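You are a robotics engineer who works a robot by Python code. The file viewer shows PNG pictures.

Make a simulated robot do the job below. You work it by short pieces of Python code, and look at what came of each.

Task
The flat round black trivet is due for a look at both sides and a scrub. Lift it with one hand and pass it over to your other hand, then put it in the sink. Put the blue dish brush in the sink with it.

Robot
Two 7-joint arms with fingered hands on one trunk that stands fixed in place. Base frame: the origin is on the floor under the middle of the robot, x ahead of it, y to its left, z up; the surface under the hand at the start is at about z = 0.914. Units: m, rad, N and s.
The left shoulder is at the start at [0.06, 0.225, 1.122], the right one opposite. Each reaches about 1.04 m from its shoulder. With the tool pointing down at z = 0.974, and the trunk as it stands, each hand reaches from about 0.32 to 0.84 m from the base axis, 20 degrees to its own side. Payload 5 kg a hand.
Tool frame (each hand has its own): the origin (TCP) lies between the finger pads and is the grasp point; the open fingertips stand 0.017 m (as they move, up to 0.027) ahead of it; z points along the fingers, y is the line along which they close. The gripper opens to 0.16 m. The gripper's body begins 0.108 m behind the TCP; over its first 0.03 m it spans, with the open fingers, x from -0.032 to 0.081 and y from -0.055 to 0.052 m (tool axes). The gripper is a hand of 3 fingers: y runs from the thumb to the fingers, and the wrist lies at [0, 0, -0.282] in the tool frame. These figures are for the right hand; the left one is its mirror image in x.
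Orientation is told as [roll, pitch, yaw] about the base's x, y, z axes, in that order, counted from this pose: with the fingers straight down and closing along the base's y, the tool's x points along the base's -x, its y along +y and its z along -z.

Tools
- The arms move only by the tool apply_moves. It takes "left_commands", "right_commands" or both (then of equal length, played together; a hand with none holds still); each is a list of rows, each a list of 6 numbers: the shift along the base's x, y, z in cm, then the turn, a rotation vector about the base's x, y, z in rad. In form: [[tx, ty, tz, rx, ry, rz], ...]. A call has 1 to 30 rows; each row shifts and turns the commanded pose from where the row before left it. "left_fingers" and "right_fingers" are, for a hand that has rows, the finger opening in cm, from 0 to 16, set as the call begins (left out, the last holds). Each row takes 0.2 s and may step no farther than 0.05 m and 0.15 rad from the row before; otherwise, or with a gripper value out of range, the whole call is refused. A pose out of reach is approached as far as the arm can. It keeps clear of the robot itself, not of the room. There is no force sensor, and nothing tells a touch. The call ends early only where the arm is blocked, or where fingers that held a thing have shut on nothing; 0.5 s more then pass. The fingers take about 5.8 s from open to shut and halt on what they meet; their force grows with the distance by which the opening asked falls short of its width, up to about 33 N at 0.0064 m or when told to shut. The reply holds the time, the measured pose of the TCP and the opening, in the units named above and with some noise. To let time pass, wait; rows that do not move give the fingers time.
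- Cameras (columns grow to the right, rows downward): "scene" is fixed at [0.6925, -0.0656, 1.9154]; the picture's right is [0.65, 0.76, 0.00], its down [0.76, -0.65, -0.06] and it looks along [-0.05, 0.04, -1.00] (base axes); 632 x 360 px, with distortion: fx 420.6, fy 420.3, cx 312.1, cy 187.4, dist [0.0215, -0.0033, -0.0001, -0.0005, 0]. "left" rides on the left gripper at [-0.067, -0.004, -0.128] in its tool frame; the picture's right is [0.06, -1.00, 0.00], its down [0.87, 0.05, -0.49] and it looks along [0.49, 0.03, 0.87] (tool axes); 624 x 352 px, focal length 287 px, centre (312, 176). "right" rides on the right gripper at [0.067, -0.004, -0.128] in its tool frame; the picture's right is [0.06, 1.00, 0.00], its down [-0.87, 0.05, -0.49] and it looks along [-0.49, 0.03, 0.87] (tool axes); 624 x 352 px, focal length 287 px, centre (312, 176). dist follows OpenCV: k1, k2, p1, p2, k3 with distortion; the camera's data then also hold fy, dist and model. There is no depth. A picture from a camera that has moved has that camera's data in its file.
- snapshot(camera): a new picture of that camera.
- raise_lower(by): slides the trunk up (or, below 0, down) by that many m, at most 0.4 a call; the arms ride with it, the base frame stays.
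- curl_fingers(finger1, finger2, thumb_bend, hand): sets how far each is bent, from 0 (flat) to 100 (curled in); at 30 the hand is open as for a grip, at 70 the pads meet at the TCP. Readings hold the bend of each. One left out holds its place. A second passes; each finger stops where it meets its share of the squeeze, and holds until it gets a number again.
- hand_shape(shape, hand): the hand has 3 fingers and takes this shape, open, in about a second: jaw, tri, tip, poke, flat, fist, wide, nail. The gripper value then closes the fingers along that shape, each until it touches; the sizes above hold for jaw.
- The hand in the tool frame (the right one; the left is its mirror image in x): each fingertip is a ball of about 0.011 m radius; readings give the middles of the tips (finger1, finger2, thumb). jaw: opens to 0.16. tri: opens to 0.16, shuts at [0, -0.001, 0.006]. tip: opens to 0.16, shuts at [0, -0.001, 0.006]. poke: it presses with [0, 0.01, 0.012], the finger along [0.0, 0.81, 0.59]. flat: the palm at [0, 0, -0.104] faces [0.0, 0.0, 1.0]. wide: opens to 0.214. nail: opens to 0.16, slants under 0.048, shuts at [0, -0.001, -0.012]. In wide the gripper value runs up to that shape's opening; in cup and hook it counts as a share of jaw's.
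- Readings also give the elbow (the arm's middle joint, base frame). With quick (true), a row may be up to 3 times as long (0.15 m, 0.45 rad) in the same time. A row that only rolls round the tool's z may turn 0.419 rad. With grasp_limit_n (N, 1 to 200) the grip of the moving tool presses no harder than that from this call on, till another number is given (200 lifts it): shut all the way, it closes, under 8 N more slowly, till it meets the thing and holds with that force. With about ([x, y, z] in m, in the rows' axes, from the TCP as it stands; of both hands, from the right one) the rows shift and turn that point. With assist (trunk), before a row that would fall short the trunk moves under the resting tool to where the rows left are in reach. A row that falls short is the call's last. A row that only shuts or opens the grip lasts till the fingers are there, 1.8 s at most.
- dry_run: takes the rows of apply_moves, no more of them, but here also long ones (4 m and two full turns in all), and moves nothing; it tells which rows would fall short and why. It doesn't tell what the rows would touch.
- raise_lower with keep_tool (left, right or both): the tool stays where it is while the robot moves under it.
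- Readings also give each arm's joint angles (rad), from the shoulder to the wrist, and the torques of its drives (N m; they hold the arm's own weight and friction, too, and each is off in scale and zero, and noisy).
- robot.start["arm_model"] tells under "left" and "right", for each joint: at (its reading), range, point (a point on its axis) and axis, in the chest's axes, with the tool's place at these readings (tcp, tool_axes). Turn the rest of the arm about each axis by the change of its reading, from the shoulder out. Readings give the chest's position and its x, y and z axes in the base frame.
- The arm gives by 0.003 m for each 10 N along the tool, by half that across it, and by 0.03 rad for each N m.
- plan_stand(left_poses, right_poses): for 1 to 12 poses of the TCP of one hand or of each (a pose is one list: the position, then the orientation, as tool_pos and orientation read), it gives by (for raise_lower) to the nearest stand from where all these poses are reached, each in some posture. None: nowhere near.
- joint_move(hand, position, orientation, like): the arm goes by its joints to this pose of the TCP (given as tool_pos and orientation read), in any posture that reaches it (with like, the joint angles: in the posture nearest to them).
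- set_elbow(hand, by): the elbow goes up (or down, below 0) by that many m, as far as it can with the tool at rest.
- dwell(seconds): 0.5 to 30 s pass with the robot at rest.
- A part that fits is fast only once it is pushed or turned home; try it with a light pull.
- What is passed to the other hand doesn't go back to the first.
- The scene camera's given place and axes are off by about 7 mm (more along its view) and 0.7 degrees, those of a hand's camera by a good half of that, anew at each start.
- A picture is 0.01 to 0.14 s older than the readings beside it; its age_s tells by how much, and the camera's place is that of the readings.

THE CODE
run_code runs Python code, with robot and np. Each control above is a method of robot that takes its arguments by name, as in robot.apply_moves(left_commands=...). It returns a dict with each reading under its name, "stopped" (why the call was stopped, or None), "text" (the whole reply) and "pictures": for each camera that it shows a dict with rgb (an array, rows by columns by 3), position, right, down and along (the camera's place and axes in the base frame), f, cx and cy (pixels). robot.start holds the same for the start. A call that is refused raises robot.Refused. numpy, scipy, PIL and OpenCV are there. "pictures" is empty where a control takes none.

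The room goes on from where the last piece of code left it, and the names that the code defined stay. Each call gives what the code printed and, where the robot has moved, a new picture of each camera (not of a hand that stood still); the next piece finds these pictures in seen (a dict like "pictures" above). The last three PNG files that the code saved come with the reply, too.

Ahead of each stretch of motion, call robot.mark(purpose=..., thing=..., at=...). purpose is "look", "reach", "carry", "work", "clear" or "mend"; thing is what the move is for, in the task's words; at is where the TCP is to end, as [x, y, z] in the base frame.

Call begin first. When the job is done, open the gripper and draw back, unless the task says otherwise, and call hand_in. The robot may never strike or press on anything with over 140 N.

Request:
begin()

```text
The code runs in /workdir/runs/start0.
time_s: 0.0
left_tool_pos: [0.4957, 0.1931, 1.1456]
left_orientation: [0.0, 0.0, 0.001]
left_grip_width: 0.1599
left_shape: jaw
left_bend: [30.0, 30.0, 30.0]
left_fingertips: [[-0.0144, 0.0914, 0.0056], [0.0148, 0.0905, 0.0058], [0.0009, -0.0917, 0.0042]]
left_joint angles: [-0.295, 0.199, 0.003, 1.796, -0.791, 1.511, 1.555]
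left_joint torques: [-5.12, -13.75, 3.8, -10.0, -0.04, -0.11, 0.12]
left_elbow: [0.1704, 0.3262, 1.4969]
right_tool_pos: [0.5165, -0.2647, 1.1684]
right_orientation: [-0.001, 0.0, 0.0]
right_grip_width: 0.1596
right_shape: jaw
right_bend: [30.0, 30.0, 30.0]
right_fingertips: [[0.0144, 0.089, 0.0065], [-0.0159, 0.0897, 0.0074], [0.0001, -0.0921, 0.0053]]
right_joint angles: [-0.22, 0.187, -0.066, 1.682, -0.819, 1.602, -1.803]
right_joint torques: [-6.36, -10.24, 3.3, -10.49, -0.02, 0.06, 0.05]
right_elbow: [0.1706, -0.3354, 1.4962]
trunk travel left (down, up): [-0.51, 0.08]
chest position: [-0.0006, -0.0011, 1.1222]
chest axes: [[1.0, -0.0002, -0.0001], [0.0002, 1.0, 0.0], [0.0001, 0.0, 1.0]]
at 0 s; pictures: scene, right, left
```

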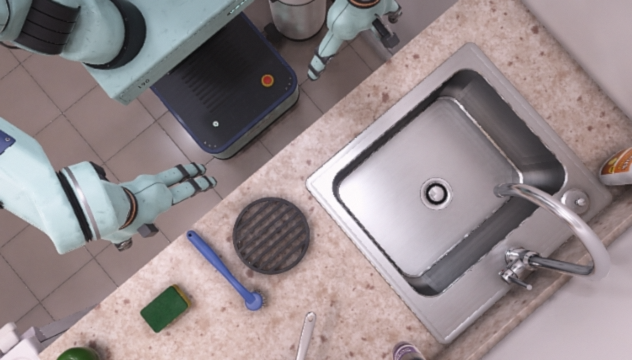

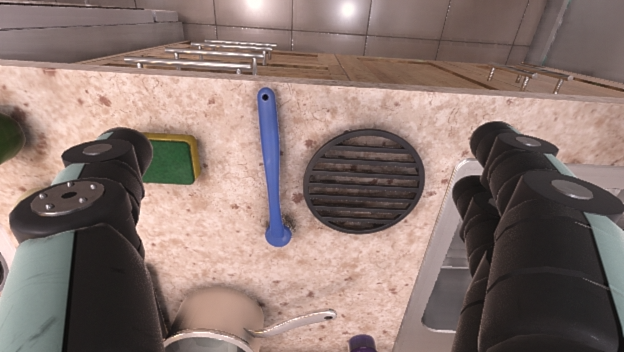

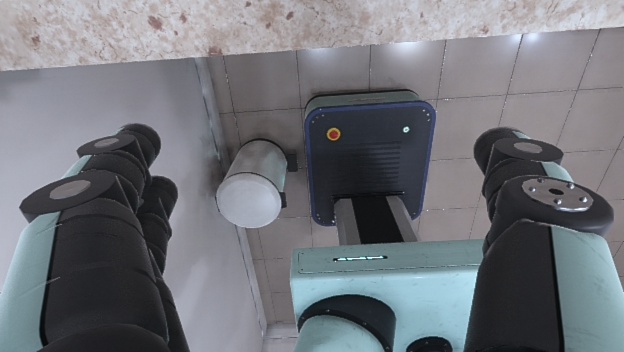

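```python
import cv2, pickle
from PIL import Image
S=robot.start
for k,v in S.items():
    if k not in('pictures','text'): print(k,v)
for c,p in S['pictures'].items():
    print(c,{k:v for k,v in p.items() if k!='rgb'})
def save(p,name,box=None,s=3):
    im=p['rgb'] if isinstance(p,dict) else p
    im=np.asarray(im).astype(np.uint8)
    if box: im=im[box[1]:box[3],box[0]:box[2]]
    Image.fromarray(im).resize((im.shape[1]*s,im.shape[0]*s),Image.BICUBIC).save(name)
save(S['pictures']['scene'],'a.png',s=3)
save(S['pictures']['right'],'b.png',s=3)
save(S['pictures']['scene'],'c.png',(150,170,350,340),s=6)
```

```text
stopped None
time_s 0.0
left_tool_pos [0.4957, 0.1931, 1.1456]
left_orientation [0.0, 0.0, 0.001]
left_grip_width 0.1599
left_shape jaw
left_bend [30.0, 30.0, 30.0]
left_fingertips [[-0.0144, 0.0914, 0.0056], [0.0148, 0.0905, 0.0058], [0.0009, -0.0917, 0.0042]]
left_joint angles [-0.295, 0.199, 0.003, 1.796, -0.791, 1.511, 1.555]
left_joint torques [-5.12, -13.75, 3.8, -10.0, -0.04, -0.11, 0.12]
left_elbow [0.1704, 0.3262, 1.4969]
right_tool_pos [0.5165, -0.2647, 1.1684]
right_orientation [-0.001, 0.0, 0.0]
right_grip_width 0.1596
right_shape jaw
right_bend [30.0, 30.0, 30.0]
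right_fingertips [[0.0144, 0.089, 0.0065], [-0.0159, 0.0897, 0.0074], [0.0001, -0.0921, 0.0053]]
right_joint angles [-0.22, 0.187, -0.066, 1.682, -0.819, 1.602, -1.803]
right_joint torques [-6.36, -10.24, 3.3, -10.49, -0.02, 0.06, 0.05]
right_elbow [0.1706, -0.3354, 1.4962]
trunk travel left (down, up) [-0.51, 0.08]
chest position [-0.0006, -0.0011, 1.1222]
chest axes [[1.0, -0.0002, -0.0001], [0.0002, 1.0, 0.0], [0.0001, 0.0, 1.0]]
arm_model {'left': {'at': [-0.29496, 0.19897, 0.00401, 1.79594, -0.79133, 1.51163, 1.55456], 'range': [[-2.25147, 2.25147], [-1.46608, 2.05949], [-2.56563, 2.56563], [0.03491, 2.56563], [-2.86234, 2.86234], [-2.86234, 2.86234], [-3.00197, 3.00197]], 'point': [[0.0599, 0.1663, -0.1603], [0.0599, 0.2248, 0.0001], [0.0827, 0.2588, 0.1134], [0.1723, 0.325, 0.3745], [0.2861, 0.2882, 0.3761], [0.4953, 0.1937, 0.3054], [0.4954, 0.1937, 0.2354]], 'axis': [[-0.0001, 0.3429, 0.9394], [0.2907, 0.8988, -0.3281], [-0.189, -0.2822, -0.9406], [0.2945, 0.8974, -0.3284], [-0.8709, 0.3935, 0.2944], [-0.014, 0.8658, 0.5001], [-0.0002, 0.0001, 1.0]], 'slides': [False, False, False, False, False, False, False], 'tcp': [0.4954, 0.1937, 0.0237], 'tool_axes': [[-1.0, 0.0002, -0.0002], [0.0002, 1.0, 0.0], [0.0002, -0.0001, -1.0]]}, 'right': {'at': [-0.21956, 0.18675, -0.06702, 1.68232, -0.81891, 1.60204, -1.80362], 'range': [[-2.25147, 2.25147], [-1.46608, 2.05949], [-2.56563, 2.56563], [0.03491, 2.56563], [-2.86234, 2.86234], [-2.86234, 2.86234], [-3.00197, 3.00197]], 'point': [[0.0599, -0.1663, -0.1603], [0.0599, -0.2248, 0.0001], [0.0818, -0.2608, 0.113], [0.1705, -0.337, 0.3716], [0.2886, -0.3211, 0.3817], [0.5157, -0.2647, 0.3272], [0.5157, -0.2647, 0.2572]], 'axis': [[0.0001, 0.3429, -0.9394], [-0.2179, 0.9168, 0.3346], [0.1812, -0.2989, 0.9369], [-0.1532, 0.9325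, 0.3271], [0.9452, 0.2348, -0.2267], [0.1999, 0.8425, -0.5002], [0.0, 0.0, -1.0]], 'slides': [False, False, False, False, False, False, False], 'tcp': [0.5157, -0.2647, 0.0455], 'tool_axes': [[-1.0, 0.0001, 0.0], [0.0001, 1.0, -0.0001], [0.0, 0.0, -1.0]]}}
scene {'position': array([ 0.6925, -0.0656,  1.9154]), 'right': array([0.6474, 0.7621, 0.    ]), 'down': array([ 0.7606, -0.6461, -0.0638]), 'along': array([-0.0486,  0.0413, -0.998 ]), 'f': 420.6, 'cx': 312.1, 'cy': 187.4, 'fy': 420.3, 'dist': array([ 0.0215, -0.0033, -0.0001, -0.0005,  0.    ]), 'model': 'radial', 'age_s': 0.102}
right {'position': array([ 0.449 , -0.2692,  1.2963]), 'right': array([-6.060e-02,  9.982e-01,  3.000e-04]), 'down': array([0.87  , 0.0527, 0.4903]), 'along': array([ 0.4894,  0.0299, -0.8716]), 'f': 286.8, 'cx': 312.0, 'cy': 176.0, 'age_s': 0.117}
left {'position': array([0.5622, 0.1908, 1.2743]), 'right': array([-6.26e-02, -9.98e-01,  3.00e-04]), 'down': array([-0.8695,  0.0547,  0.4908]), 'along': array([-0.4899,  0.0305, -0.8712]), 'f': 286.8, 'cx': 312.0, 'cy': 176.0, 'age_s': 0.123}
at 0 s; pictures: a.png, b.png, c.png
```

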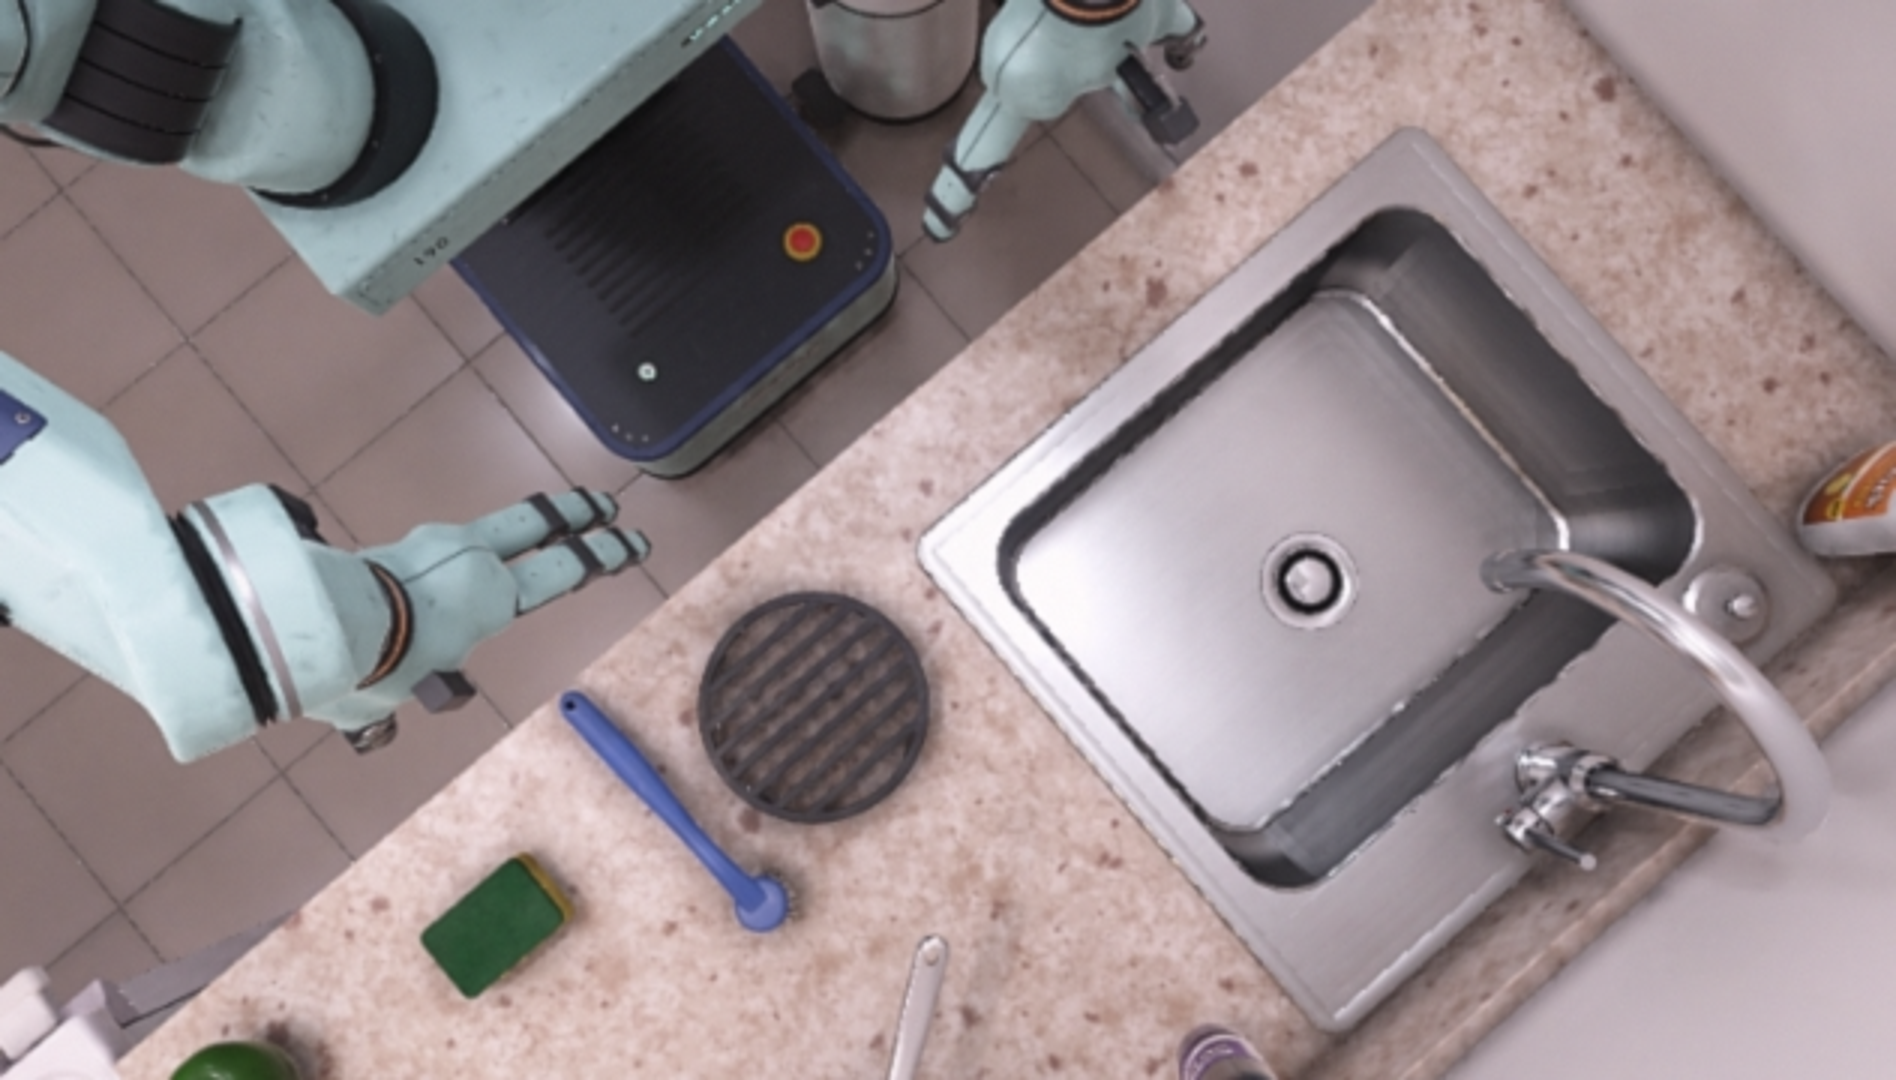

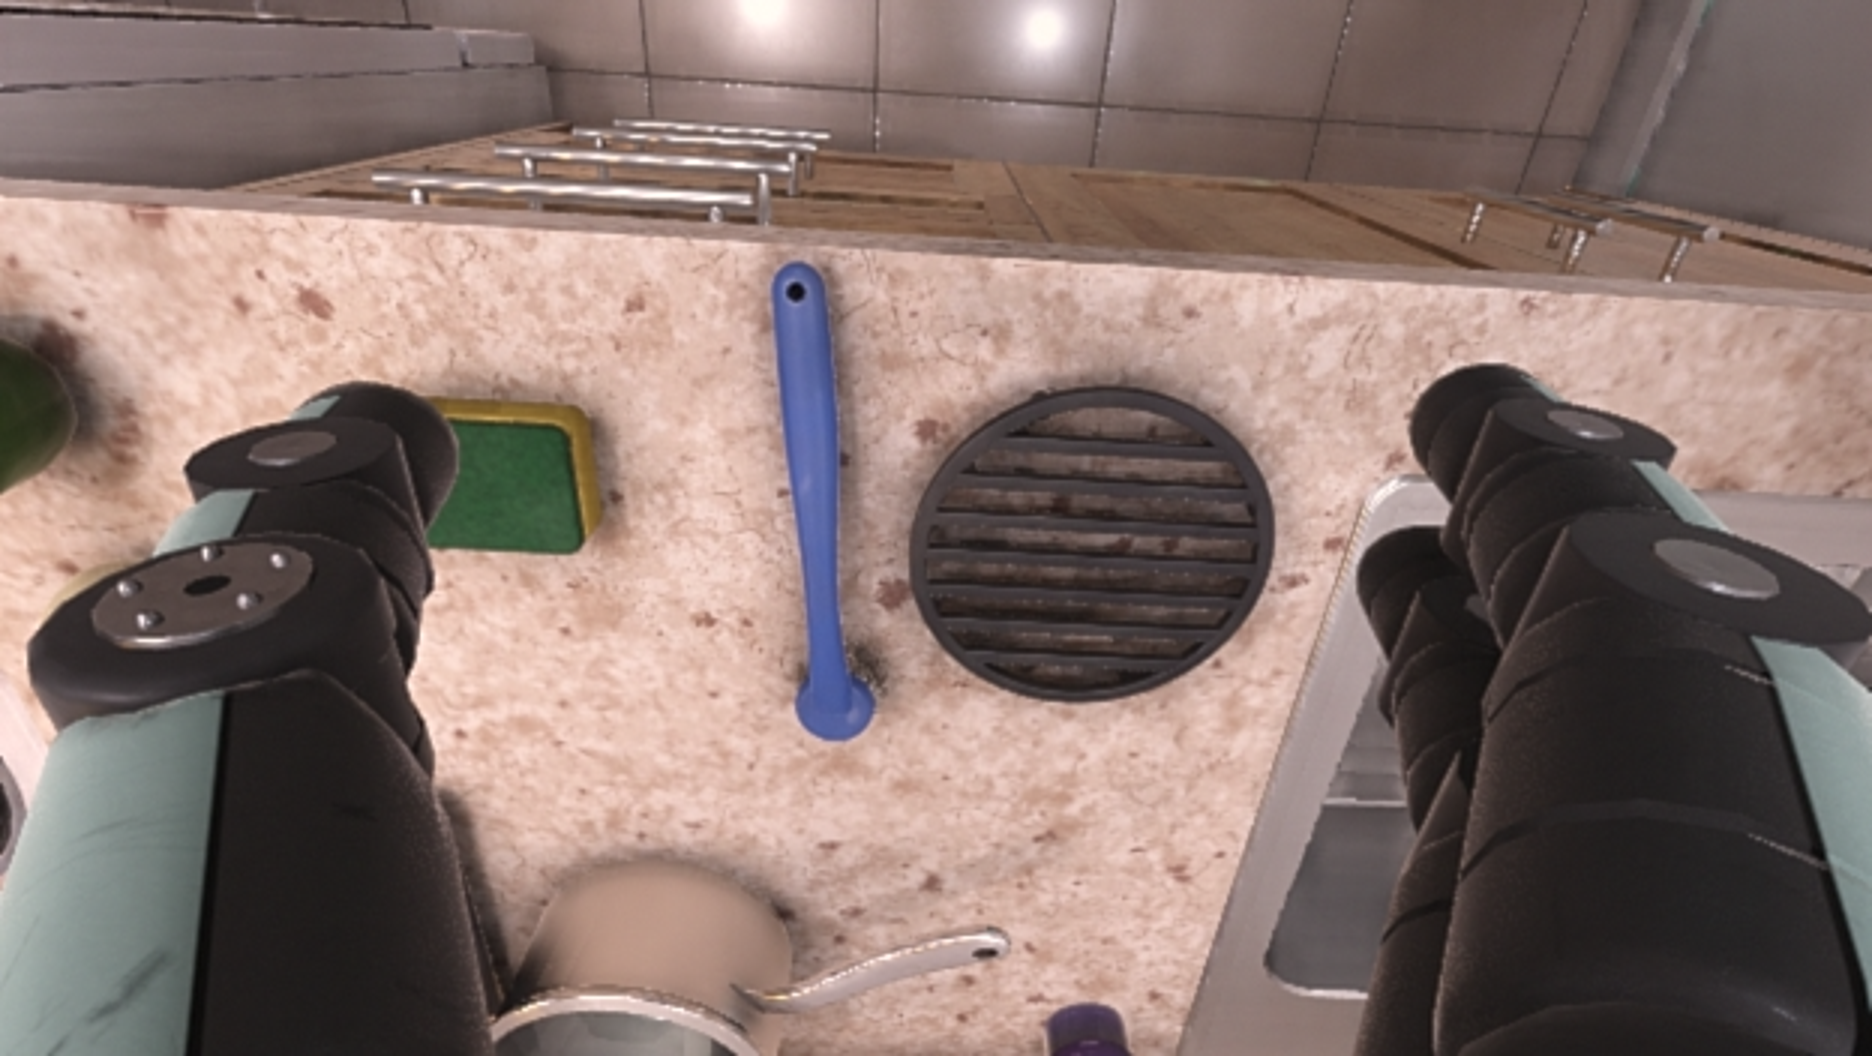

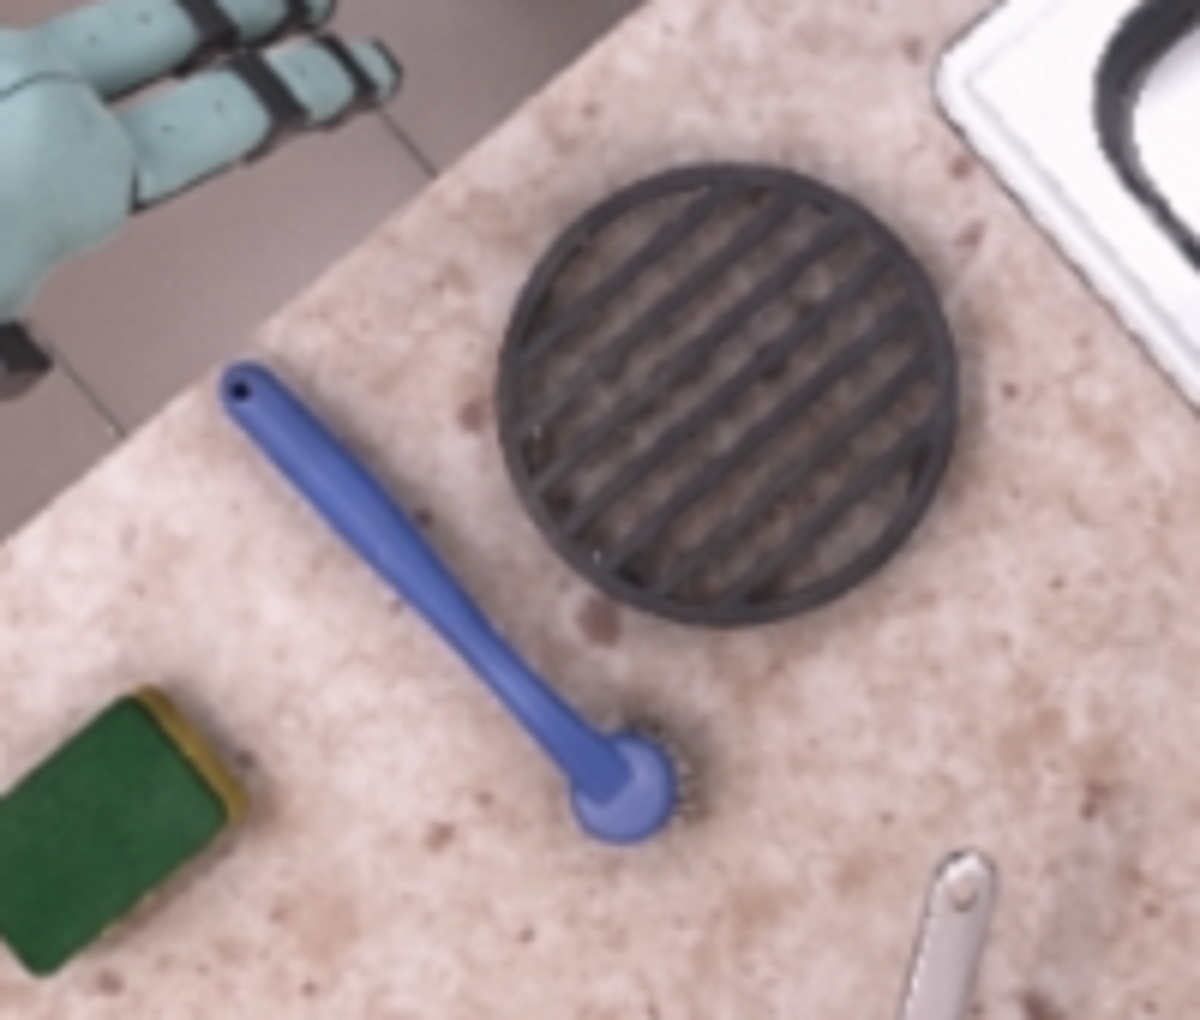

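```python
def ray(p,u,v):
    if 'dist' in p:
        K=np.array([[p['f'],0,p['cx']],[0,p.get('fy',p['f']),p['cy']],[0,0,1]])
        x,y=cv2.undistortPoints(np.array([[[u,v]]],float),K,np.array(p['dist']))[0,0]
    else:
        x,y=(u-p['cx'])/p['f'],(v-p['cy'])/p['f']
    d=np.array(p['right'])*x+np.array(p['down'])*y+np.array(p['along'])
    return np.array(p['position']),d/np.linalg.norm(d)
def onz(p,u,v,z):
    o,d=ray(p,u,v); return o+d*(z-o[2])/d[2]
def proj(p,X):
    X=np.atleast_2d(X)-np.array(p['position'])
    x=X@np.array(p['right']);y=X@np.array(p['down']);z=X@np.array(p['along'])
    x=x/z;y=y/z
    if 'dist' in p:
        k1,k2,p1,p2,k3=p['dist'];r2=x*x+y*y;g=1+k1*r2+k2*r2*r2+k3*r2**3
        x,y=x*g+2*p1*x*y+p2*(r2+2*x*x),y*g+p1*(r2+2*y*y)+2*p2*x*y
    return np.c_[p['f']*x+p['cx'],p.get('fy',p['f'])*y+p['cy']]
def tri(*obs):
    A=np.zeros((3,3));b=np.zeros(3);R=[]
    for p,u,v in obs:
        o,d=ray(p,u,v);M=np.eye(3)-np.outer(d,d);A+=M;b+=M@o;R.append((M,o))
    X=np.linalg.solve(A,b)
    return X.round(4),[round(float(np.linalg.norm(M@(X-o))),4) for M,o in R]
np.set_printoptions(precision=4,suppress=True)
sc=S['pictures']['scene'];rc=S['pictures']['right'];lc=S['pictures']['left']
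def q(u,v,s=3,o=(0,0)): return ((u+.5)/s-.5+o[0],(v+.5)/s-.5+o[1])
print('hole',tri((sc,*q(571,706)),(rc,*q(795,291))))
print('head',tri((sc,*q(762,904)),(rc,*q(835,706))))
print('spot1',tri((sc,*q(750,820)),(rc,*q(892,593))))
print('spot2',tri((sc,*q(688,716)),(rc,*q(930,431))))
print('spot3',tri((sc,*q(671,927)),(rc,*q(706,620))))
print('spot4',tri((sc,*q(936,628)),(rc,*q(1293,581))))
print('panhole',tri((sc,*q(932,955)),(rc,*q(986,950))))
print('trivet c',tri((sc,*q(814,707)),(rc,*q(1095,549))))
for z in (0.914,0.93):
  print(z)
  for uv in [(699,707),(930,707),(814,591),(814,823)]: print(onz(sc,*q(*uv),z))
  for uv in [(910,565),(1275,525),(1105,387),(1075,701)]: print(onz(rc,*q(*uv),z))
print('sink')
for uv in [(918,548),(1410,125),(1840,590),(1335,1035),(1000,560),(1400,208),(1700,520),(1290,888),(1310,580)]: print(uv,onz(sc,*q(*uv),0.914))
print('edge')
for uv in [(130,1060),(600,655),(1370,5)]: print(onz(sc,*q(*uv),0.914))
for uv in [(10,197),(900,250),(1860,308)]: print(onz(rc,*q(*uv),0.914))
for uv in [(0,71),(312,49),(623,27)]: print(onz(lc,*uv,0.914))
save(rc,'c.png',(240,70,440,260),s=7)
```

```text
hole (array([ 0.5446, -0.3206,  0.9187]), [0.0047, 0.0047])
head (array([ 0.7575, -0.2997,  0.9421]), [0.0053, 0.0053])
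spot1 (array([ 0.704 , -0.2726,  0.9111]), [0.0054, 0.0054])
spot2 (array([ 0.61  , -0.2579,  0.9089]), [0.0052, 0.0052])
spot3 (array([ 0.7262, -0.3718,  0.9143]), [0.0056, 0.0056])
spot4 (array([ 0.6846, -0.061 ,  0.9088]), [0.0036, 0.0036])
panhole (array([ 0.8578, -0.2142,  1.0113]), [0.0046, 0.0046])
trivet c (array([ 0.6683, -0.1731,  0.9163]), [0.0016, 0.0016])
0.914
[ 0.6088 -0.241   0.914 ]
[ 0.7267 -0.1022  0.914 ]
[ 0.5972 -0.1131  0.914 ]
[ 0.7368 -0.23    0.914 ]
[ 0.686  -0.2688  0.914 ]
[ 0.6509 -0.0847  0.914 ]
[ 0.5831 -0.1825  0.914 ]
[ 0.772  -0.1701  0.914 ]
0.93
[ 0.6101 -0.2382  0.93  ]
[ 0.7262 -0.1016  0.93  ]
[ 0.5988 -0.1123  0.93  ]
[ 0.7361 -0.2274  0.93  ]
[ 0.6761 -0.2689  0.93  ]
[ 0.6425 -0.0924  0.93  ]
[ 0.5774 -0.1861  0.93  ]
[ 0.7585 -0.1742  0.93  ]
sink
(918, 548) [ 0.6245 -0.028   0.914 ]
(1410, 125) [0.6205 0.4976 0.914 ]
(1840, 590) [1.1199 0.5036 0.914 ]
(1335, 1035) [ 1.1217 -0.0266  0.914 ]
(1000, 560) [0.6741 0.0155 0.914 ]
(1400, 208) [0.6665 0.4462 0.914 ]
(1700, 520) [1.0086 0.4583 0.914 ]
(1290, 888) [1.0156 0.0211 0.914 ]
(1310, 580) [0.8454 0.1925 0.914 ]
edge
[ 0.5343 -0.7434  0.914 ]
[ 0.5267 -0.2743  0.914 ]
[0.5247 0.5388 0.914 ]
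[ 0.5279 -0.6532  0.914 ]
[ 0.5269 -0.2804  0.914 ]
[0.526  0.1476 0.914 ]
[0.5267 0.5665 0.914 ]
[0.5275 0.1929 0.914 ]
[ 0.5283 -0.1549  0.914 ]
at 0 s; pictures: c.png
```

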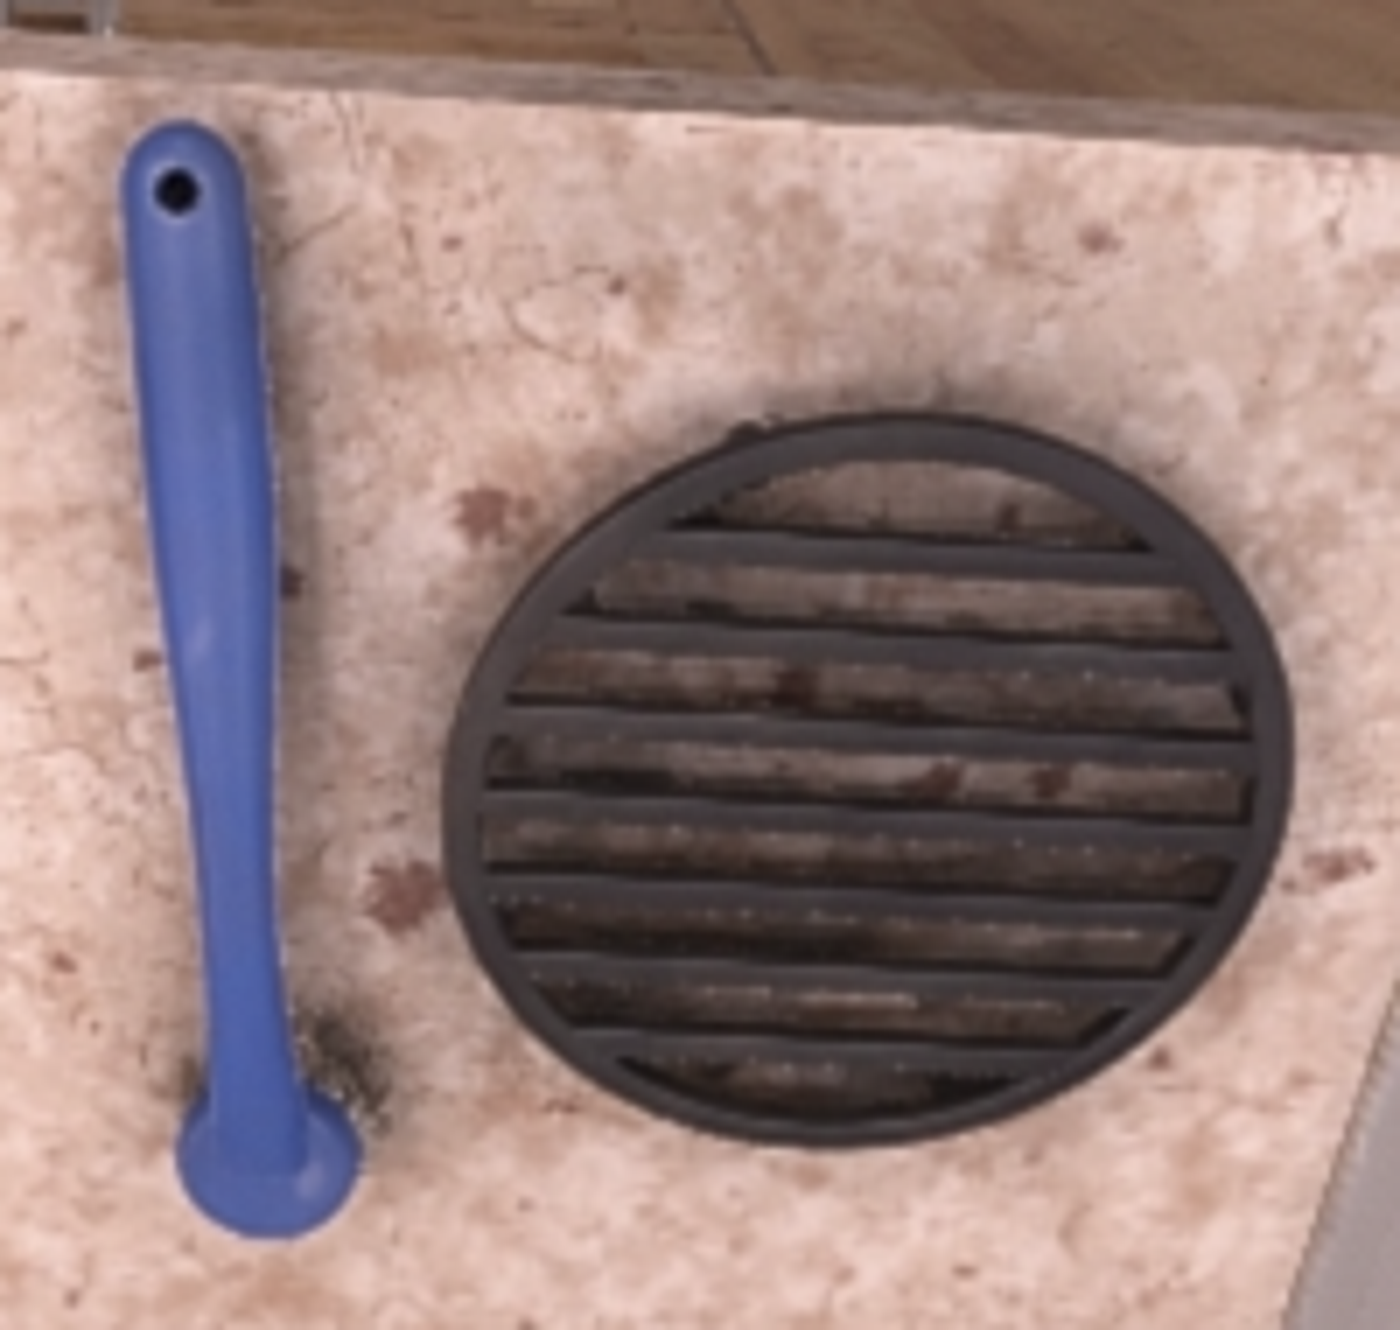

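```python
from scipy.spatial.transform import Rotation as Ro
from scipy.optimize import least_squares
R0=np.diag([-1.,1,-1])
def Rof(o): return Ro.from_euler('xyz',o).as_matrix()@R0
def oof(R): return Ro.from_matrix(R@R0.T).as_euler('xyz')
def totool(r,h,X): return (np.array(X)-np.array(r[h+'_tool_pos']))@Rof(r[h+'_orientation'])
def ontoolplane(r,h,p,u,v,ax,val):
    o,d=ray(p,u,v);o=totool(r,h,o);d=d@Rof(r[h+'_orientation'])
    return o+d*(val-o[ax])/d[ax]
for xx in (0.010,0.013):
  print('thumb',[ontoolplane(S,'right',rc,*q(*uv),0,xx) for uv in [(205,590),(292,447)]])
  print('finger',[ontoolplane(S,'right',rc,*q(*uv),0,xx+0.015) for uv in [(1715,568),(1585,423)]])
Rr=Rof(S['right_orientation'])
print(proj(rc,np.array(S['right_tool_pos'])+np.array(S['right_fingertips'])@Rr.T)*3)
# tap
print('tap base',onz(sc,*q(1548,770),0.917))
for uv in [(1500,572),(1560,568),(1680,625),(1780,730),(1800,800),(1760,812),(1600,780)]:
    o,d=ray(sc,*q(*uv)); print(uv,o+d*(0.238-o[1])/d[1])
o,d=ray(sc,*q(1310,580)); print('drain',o+d*(0.236-o[1])/d[1])
# top-down ortho of the sink
def ortho(p,z,x0,x1,y0,y1,res=0.0005,grid=0.05):
    xs=np.arange(x1,x0,-res);ys=np.arange(y1,y0,-res)
    Y,X=np.meshgrid(ys,xs)
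    uv=proj(p,np.c_[X.ravel(),Y.ravel(),np.full(X.size,z)]).astype(np.float32)
    im=cv2.remap(np.ascontiguousarray(p['rgb']).astype(np.uint8),uv[:,0].reshape(X.shape),uv[:,1].reshape(X.shape),cv2.INTER_CUBIC)
    if grid:
        for x in np.arange(np.ceil(x0/grid)*grid,x1,grid):
            r=int((x1-x)/res);cv2.line(im,(0,r),(im.shape[1],r),(0,200,0),1);cv2.putText(im,'%.2f'%x,(2,r-2),0,0.5,(255,255,0),1)
        for y in np.arange(np.ceil(y0/grid)*grid,y1,grid):
            c=int((y1-y)/res);cv2.line(im,(c,0),(c,im.shape[0]),(0,200,0),1);cv2.putText(im,'%.2f'%y,(c+2,14),0,0.5,(255,255,0),1)
    return im
Image.fromarray(ortho(sc,0.914,0.58,1.16,-0.06,0.54)).save('a.png')
Image.fromarray(ortho(sc,0.75,0.58,1.16,-0.06,0.54)).save('b.png')
save(rc,'c.png',(380,150,520,352),s=6)
for x in (0.78,0.8,0.82):
    print(x,robot.plan_stand(left_poses=[[x,0.25,0.76,0,0,0]]))
```

```text
thumb [array([ 0.01  , -0.0824, -0.0479]), array([ 0.01  , -0.0966, -0.0109])]
finger [array([ 0.025 ,  0.0793, -0.0519]), array([ 0.025 ,  0.0934, -0.0103])]
thumb [array([ 0.013 , -0.0783, -0.0521]), array([ 0.013 , -0.0918, -0.017 ])]
finger [array([ 0.028 ,  0.0733, -0.0572]), array([ 0.028 ,  0.0865, -0.0186])]
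[[1466.7665  440.6899]
 [1409.3662  587.3003]
 [ 397.7647  461.9249]]
tap base [1.0761 0.2344 0.917 ]
(1500, 572) [0.8901 0.238  1.1081]
(1560, 568) [0.8926 0.238  1.1822]
(1680, 625) [0.9372 0.238  1.2484]
(1780, 730) [1.0084 0.238  1.2532]
(1800, 800) [1.0615 0.238  1.2147]
(1760, 812) [1.0789 0.238  1.163 ]
(1600, 780) [1.0798 0.238  0.9842]
drain [0.8711 0.236  0.7454]
0.78 {'stopped': None, 'text': 'by: -0.1', 'by': -0.1, 'pictures': {}}
0.8 {'stopped': None, 'text': 'by: None', 'by': None, 'pictures': {}}
0.82 {'stopped': None, 'text': 'by: None', 'by': None, 'pictures': {}}
at 0 s; pictures: scene, a.png, b.png, c.png
```

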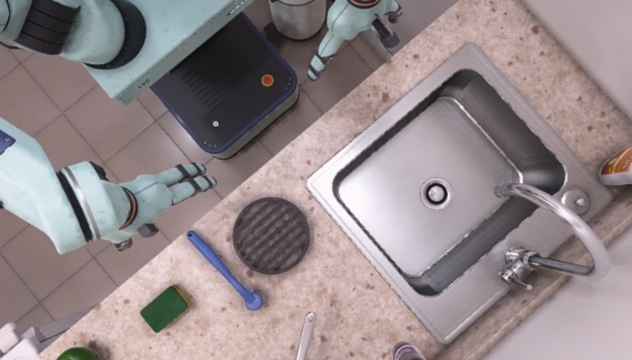

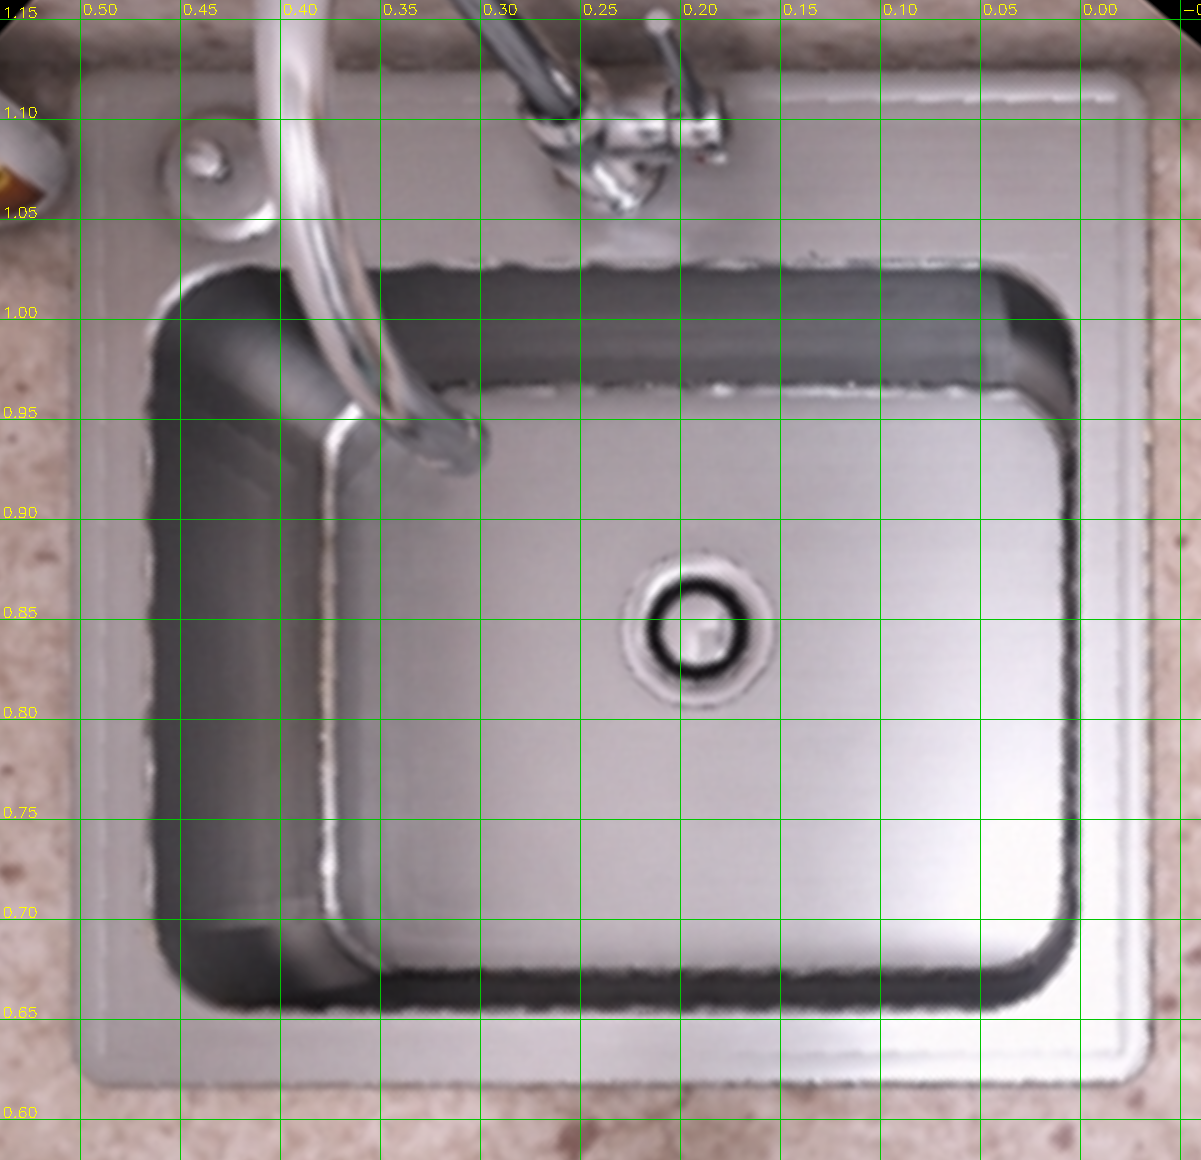

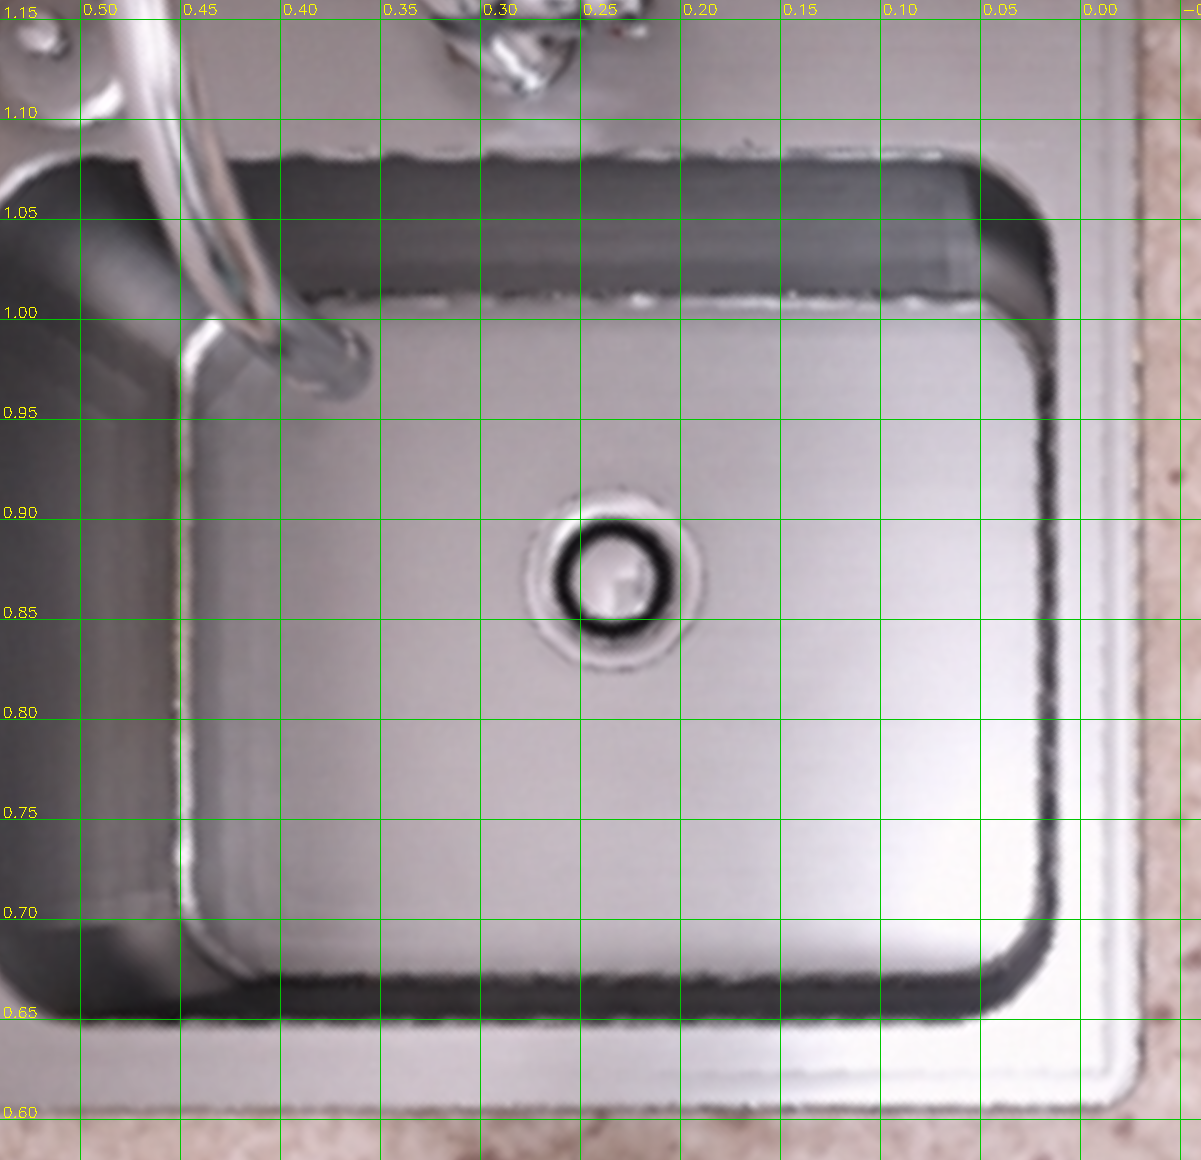

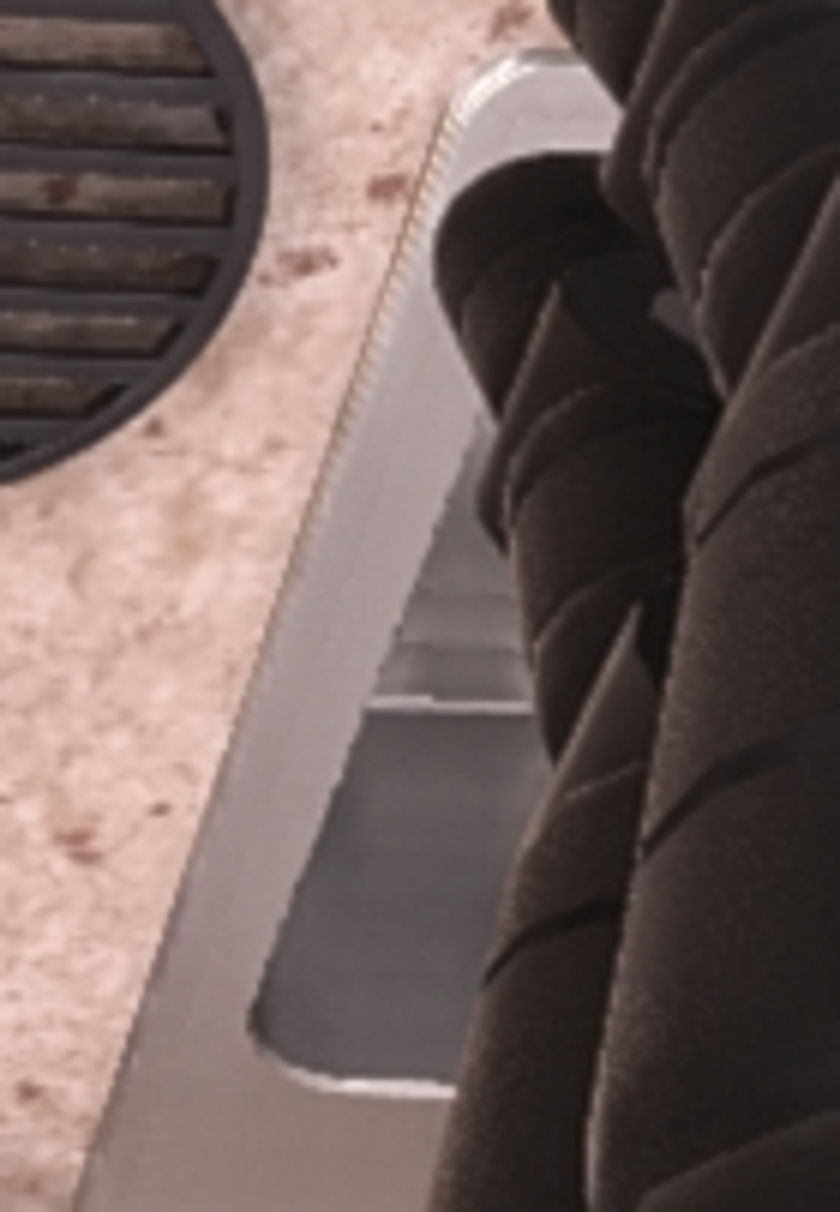

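```python
def row(p0,Ra,p1,Rb): return list((np.array(p1)-np.array(p0))*100)+list(Ro.from_matrix(Rb@Ra.T).as_rotvec())
def longrows(poses): return [[float(x) for x in row(*a,*b)] for a,b in zip(poses[:-1],poses[1:])]
def Rx(a): return Ro.from_rotvec([np.radians(a),0,0]).as_matrix()
def Ry(a): return Ro.from_rotvec([0,np.radians(a),0]).as_matrix()
def Rz(a): return Ro.from_rotvec([0,0,np.radians(a)]).as_matrix()
def pose(r,h): return (np.array(r[h+'_tool_pos']),Rof(r[h+'_orientation']))
Rg=Rz(-90)@R0
for H in ([0.55,0.0,1.13],[0.6,0.0,1.13],[0.5,0.0,1.15]):
    H=np.array(H)
    rr=longrows([pose(S,'right'),([0.67,-0.177,1.02],Rg),([0.67,-0.177,0.925],Rg),([0.67,-0.177,1.0],Rg),(H,Rx(90)@Rg)])
    print(H,robot.dry_run(right_commands=rr)['text'])
    ll=longrows([pose(S,'left'),(H+[0,0.1,0],Rx(-90)@R0),(H,Rx(-90)@R0),([0.7,0.28,1.05],R0),([0.775,0.29,0.98],R0),([0.775,0.29,0.76],R0)])
    print(robot.dry_run(left_commands=ll)['text'])
```

```text
[0.55 0.   1.13] every row is in reach
right fingertips at the last pose, as now bent (base frame): [[0.639, 0.007, 1.144], [0.639, 0.007, 1.114], [0.457, 0.005, 1.129]]
every row is in reach
left fingertips at the last pose, as now bent (base frame): [[0.79, 0.382, 0.754], [0.76, 0.382, 0.754], [0.775, 0.199, 0.755]]
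[0.6  0.   1.13] every row is in reach
right fingertips at the last pose, as now bent (base frame): [[0.689, 0.007, 1.144], [0.689, 0.007, 1.114], [0.507, 0.005, 1.129]]
every row is in reach
left fingertips at the last pose, as now bent (base frame): [[0.79, 0.382, 0.754], [0.76, 0.382, 0.754], [0.775, 0.199, 0.755]]
[0.5  0.   1.15] every row is in reach
right fingertips at the last pose, as now bent (base frame): [[0.589, 0.007, 1.164], [0.589, 0.007, 1.134], [0.407, 0.005, 1.149]]
every row is in reach
left fingertips at the last pose, as now bent (base frame): [[0.79, 0.382, 0.754], [0.76, 0.382, 0.754], [0.775, 0.199, 0.755]]
at 0 s; pictures: scene
```

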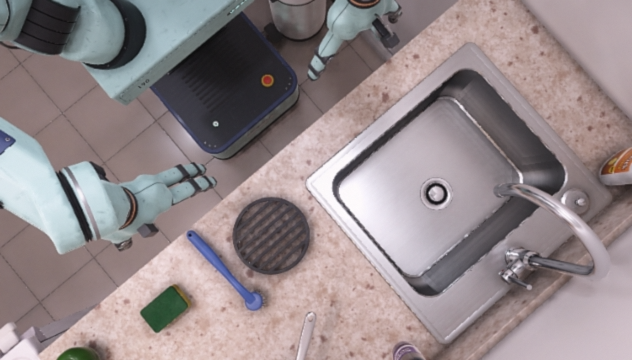

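```python
print('wall',onz(sc,*q(1555,3),0.914),onz(sc,*q(1890,365),0.914), 'floor',onz(lc,207,60,0),onz(lc,267,322,0))
AM=S['arm_model'];CH=np.array([0,0,1.1222])
def fk(h,qq):
    m=AM[h];R=np.eye(3);t=np.zeros(3);pts=[];axs=[]
    for i in range(7):
        a=np.array(m['axis'][i]);a/=np.linalg.norm(a);p=np.array(m['point'][i])
        pts.append(R@p+t+CH);axs.append(R@a)
        Ri=Ro.from_rotvec(a*(qq[i]-m['at'][i])).as_matrix()
        t=R@(p-Ri@p)+t;R=R@Ri
    return R@np.array(m['tcp'])+t+CH,R@np.array(m['tool_axes']).T,np.array(pts),np.array(axs)
def ikpath(h,q0,poses,n=20):
    qq=np.array(q0,float)
    for (p0,Ra),(p1,Rb) in zip(poses[:-1],poses[1:]):
        rv=Ro.from_matrix(Rb@Ra.T).as_rotvec();smin=9
        for s in np.linspace(0,1,n+1)[1:]:
            p=np.array(p0)*(1-s)+np.array(p1)*s;R=Ro.from_rotvec(rv*s).as_matrix()@Ra
            for it in range(10):
                pc,Rc,pts,axs=fk(h,qq)
                J=np.r_[np.cross(axs,pc-pts).T,axs.T]
                e=np.r_[p-pc,Ro.from_matrix(R@Rc.T).as_rotvec()]
                qq+=J.T@np.linalg.solve(J@J.T+1e-5*np.eye(6),e)
            smin=min(smin,np.linalg.svd(J)[1][-1])
        print(np.array(p1),'q',qq.round(2),'elbow',pts[3].round(3),'wrist',pts[5].round(3),'smin %.3f'%smin,'err %.4f'%np.linalg.norm(e))
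    return qq
H=np.array([0.55,-0.02,1.12])
ikpath('right',S['right_joint angles'],[pose(S,'right'),([0.67,-0.177,1.02],Rg),([0.67,-0.177,0.925],Rg),([0.67,-0.177,1.0],Rg),(H,Rx(90)@Rg),(H+[0,-.08,0],Rx(90)@Rg)])
ikpath('left',S['left_joint angles'],[pose(S,'left'),(H+[0,0.1,0],Rx(-90)@R0),(H,Rx(-90)@R0),([0.7,0.28,1.05],R0),([0.775,0.29,0.98],R0),([0.775,0.29,0.76],R0)])
from scipy.ndimage import map_coordinates
def ringedge(p,c,z,r=0.09,n=90,w=0.012):
    g=np.asarray(p['rgb']).astype(float).mean(2);out=[]
    for a in np.linspace(0,2*np.pi,n,endpoint=False):
        rs=np.linspace(r-w,r+w,97)
        uv=proj(p,np.c_[c[0]+rs*np.cos(a),c[1]+rs*np.sin(a),np.full(97,z)])
        v=map_coordinates(g,[uv[:,1],uv[:,0]],order=3,mode='nearest');d=np.gradient(v);i=d.argmax()
        out.append([*uv[i],d[i],a])
    return np.array(out)
def fitc(P):
    f=least_squares(lambda x:np.hypot(P[:,0]-x[0],P[:,1]-x[1])-x[2],[P[:,0].mean(),P[:,1].mean(),.09],loss='soft_l1',f_scale=0.0005)
    return f.x,np.std(f.fun).round(4)
Es=ringedge(sc,(0.668,-0.17),0.93);Er=ringedge(rc,(0.667,-0.18),0.93)
for z in (0.92,0.925,0.93,0.935):
    print(z,fitc(np.array([onz(sc,u,v,z) for u,v,_,_ in Es])),fitc(np.array([onz(rc,u,v,z) for u,v,_,_ in Er])))
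```

```text
wall [0.621  0.6532 0.914 ] [1.0137 0.6553 0.914 ] floor [0.4249 0.636  0.    ] [-1.33    0.6316  0.    ]
[ 0.67  -0.177  1.02 ] q [-0.34  0.71 -0.27  1.36 -0.57  1.35 -0.17] elbow [ 0.338 -0.239  1.414] wrist [ 0.67  -0.177  1.302] smin 0.141 err 0.0000
[ 0.67  -0.177  0.925] q [-0.28  0.81 -0.26  1.45 -0.5   1.1  -0.08] elbow [ 0.367 -0.237  1.383] wrist [ 0.67  -0.177  1.207] smin 0.142 err 0.0000
[ 0.67  -0.177  1.   ] q [-0.32  0.73 -0.27  1.38 -0.55  1.29 -0.15] elbow [ 0.344 -0.239  1.409] wrist [ 0.67  -0.177  1.282] smin 0.144 err 0.0000
[ 0.55 -0.02  1.12] q [ 0.48  0.68  0.44  1.93  0.71  1.35 -1.27] elbow [ 0.317 -0.433  1.354] wrist [ 0.55  -0.302  1.12 ] smin 0.147 err 0.0000
[ 0.55 -0.1   1.12] q [ 0.61  0.65  0.42  1.86  0.53  1.53 -1.27] elbow [ 0.293 -0.461  1.352] wrist [ 0.55  -0.382  1.12 ] smin 0.200 err 0.0000
[0.55 0.08 1.12] q [0.4  0.63 0.19 1.88 0.61 1.62 0.18] elbow [0.308 0.421 1.373] wrist [0.55  0.362 1.12 ] smin 0.178 err 0.0000
[ 0.55 -0.02  1.12] q [0.24 0.67 0.22 1.94 0.84 1.42 0.19] elbow [0.333 0.38  1.376] wrist [0.55  0.262 1.12 ] smin 0.207 err 0.0000
[0.7  0.28 1.05] q [-0.24  0.74 -0.4   1.15 -0.53  1.51  1.1 ] elbow [0.351 0.265 1.399] wrist [0.7   0.28  1.332] smin 0.118 err 0.0000
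[0.775 0.29  0.98 ] q [-0.11  1.03 -0.38  0.75 -0.52  1.63  1.  ] elbow [0.422 0.261 1.296] wrist [0.775 0.29  1.262] smin 0.070 err 0.0000
[0.775 0.29  0.76 ] q [ 0.    1.28 -0.32  0.83 -0.38  1.2   1.17] elbow [0.455 0.266 1.194] wrist [0.775 0.29  1.042] smin 0.073 err 0.0000
0.92 (array([ 0.6669, -0.1713,  0.0908]), np.float64(0.0019)) (array([ 0.6742, -0.1771,  0.0936]), np.float64(0.0006))
0.925 (array([ 0.667 , -0.1708,  0.0904]), np.float64(0.0019)) (array([ 0.6712, -0.1783,  0.0924]), np.float64(0.0006))
0.93 (array([ 0.6672, -0.1703,  0.0899]), np.float64(0.0019)) (array([ 0.6682, -0.1796,  0.0911]), np.float64(0.0005))
0.935 (array([ 0.6673, -0.1697,  0.0895]), np.float64(0.0019)) (array([ 0.6652, -0.1808,  0.0899]), np.float64(0.0005))
at 0 s; pictures: none, as the robot has not moved
```

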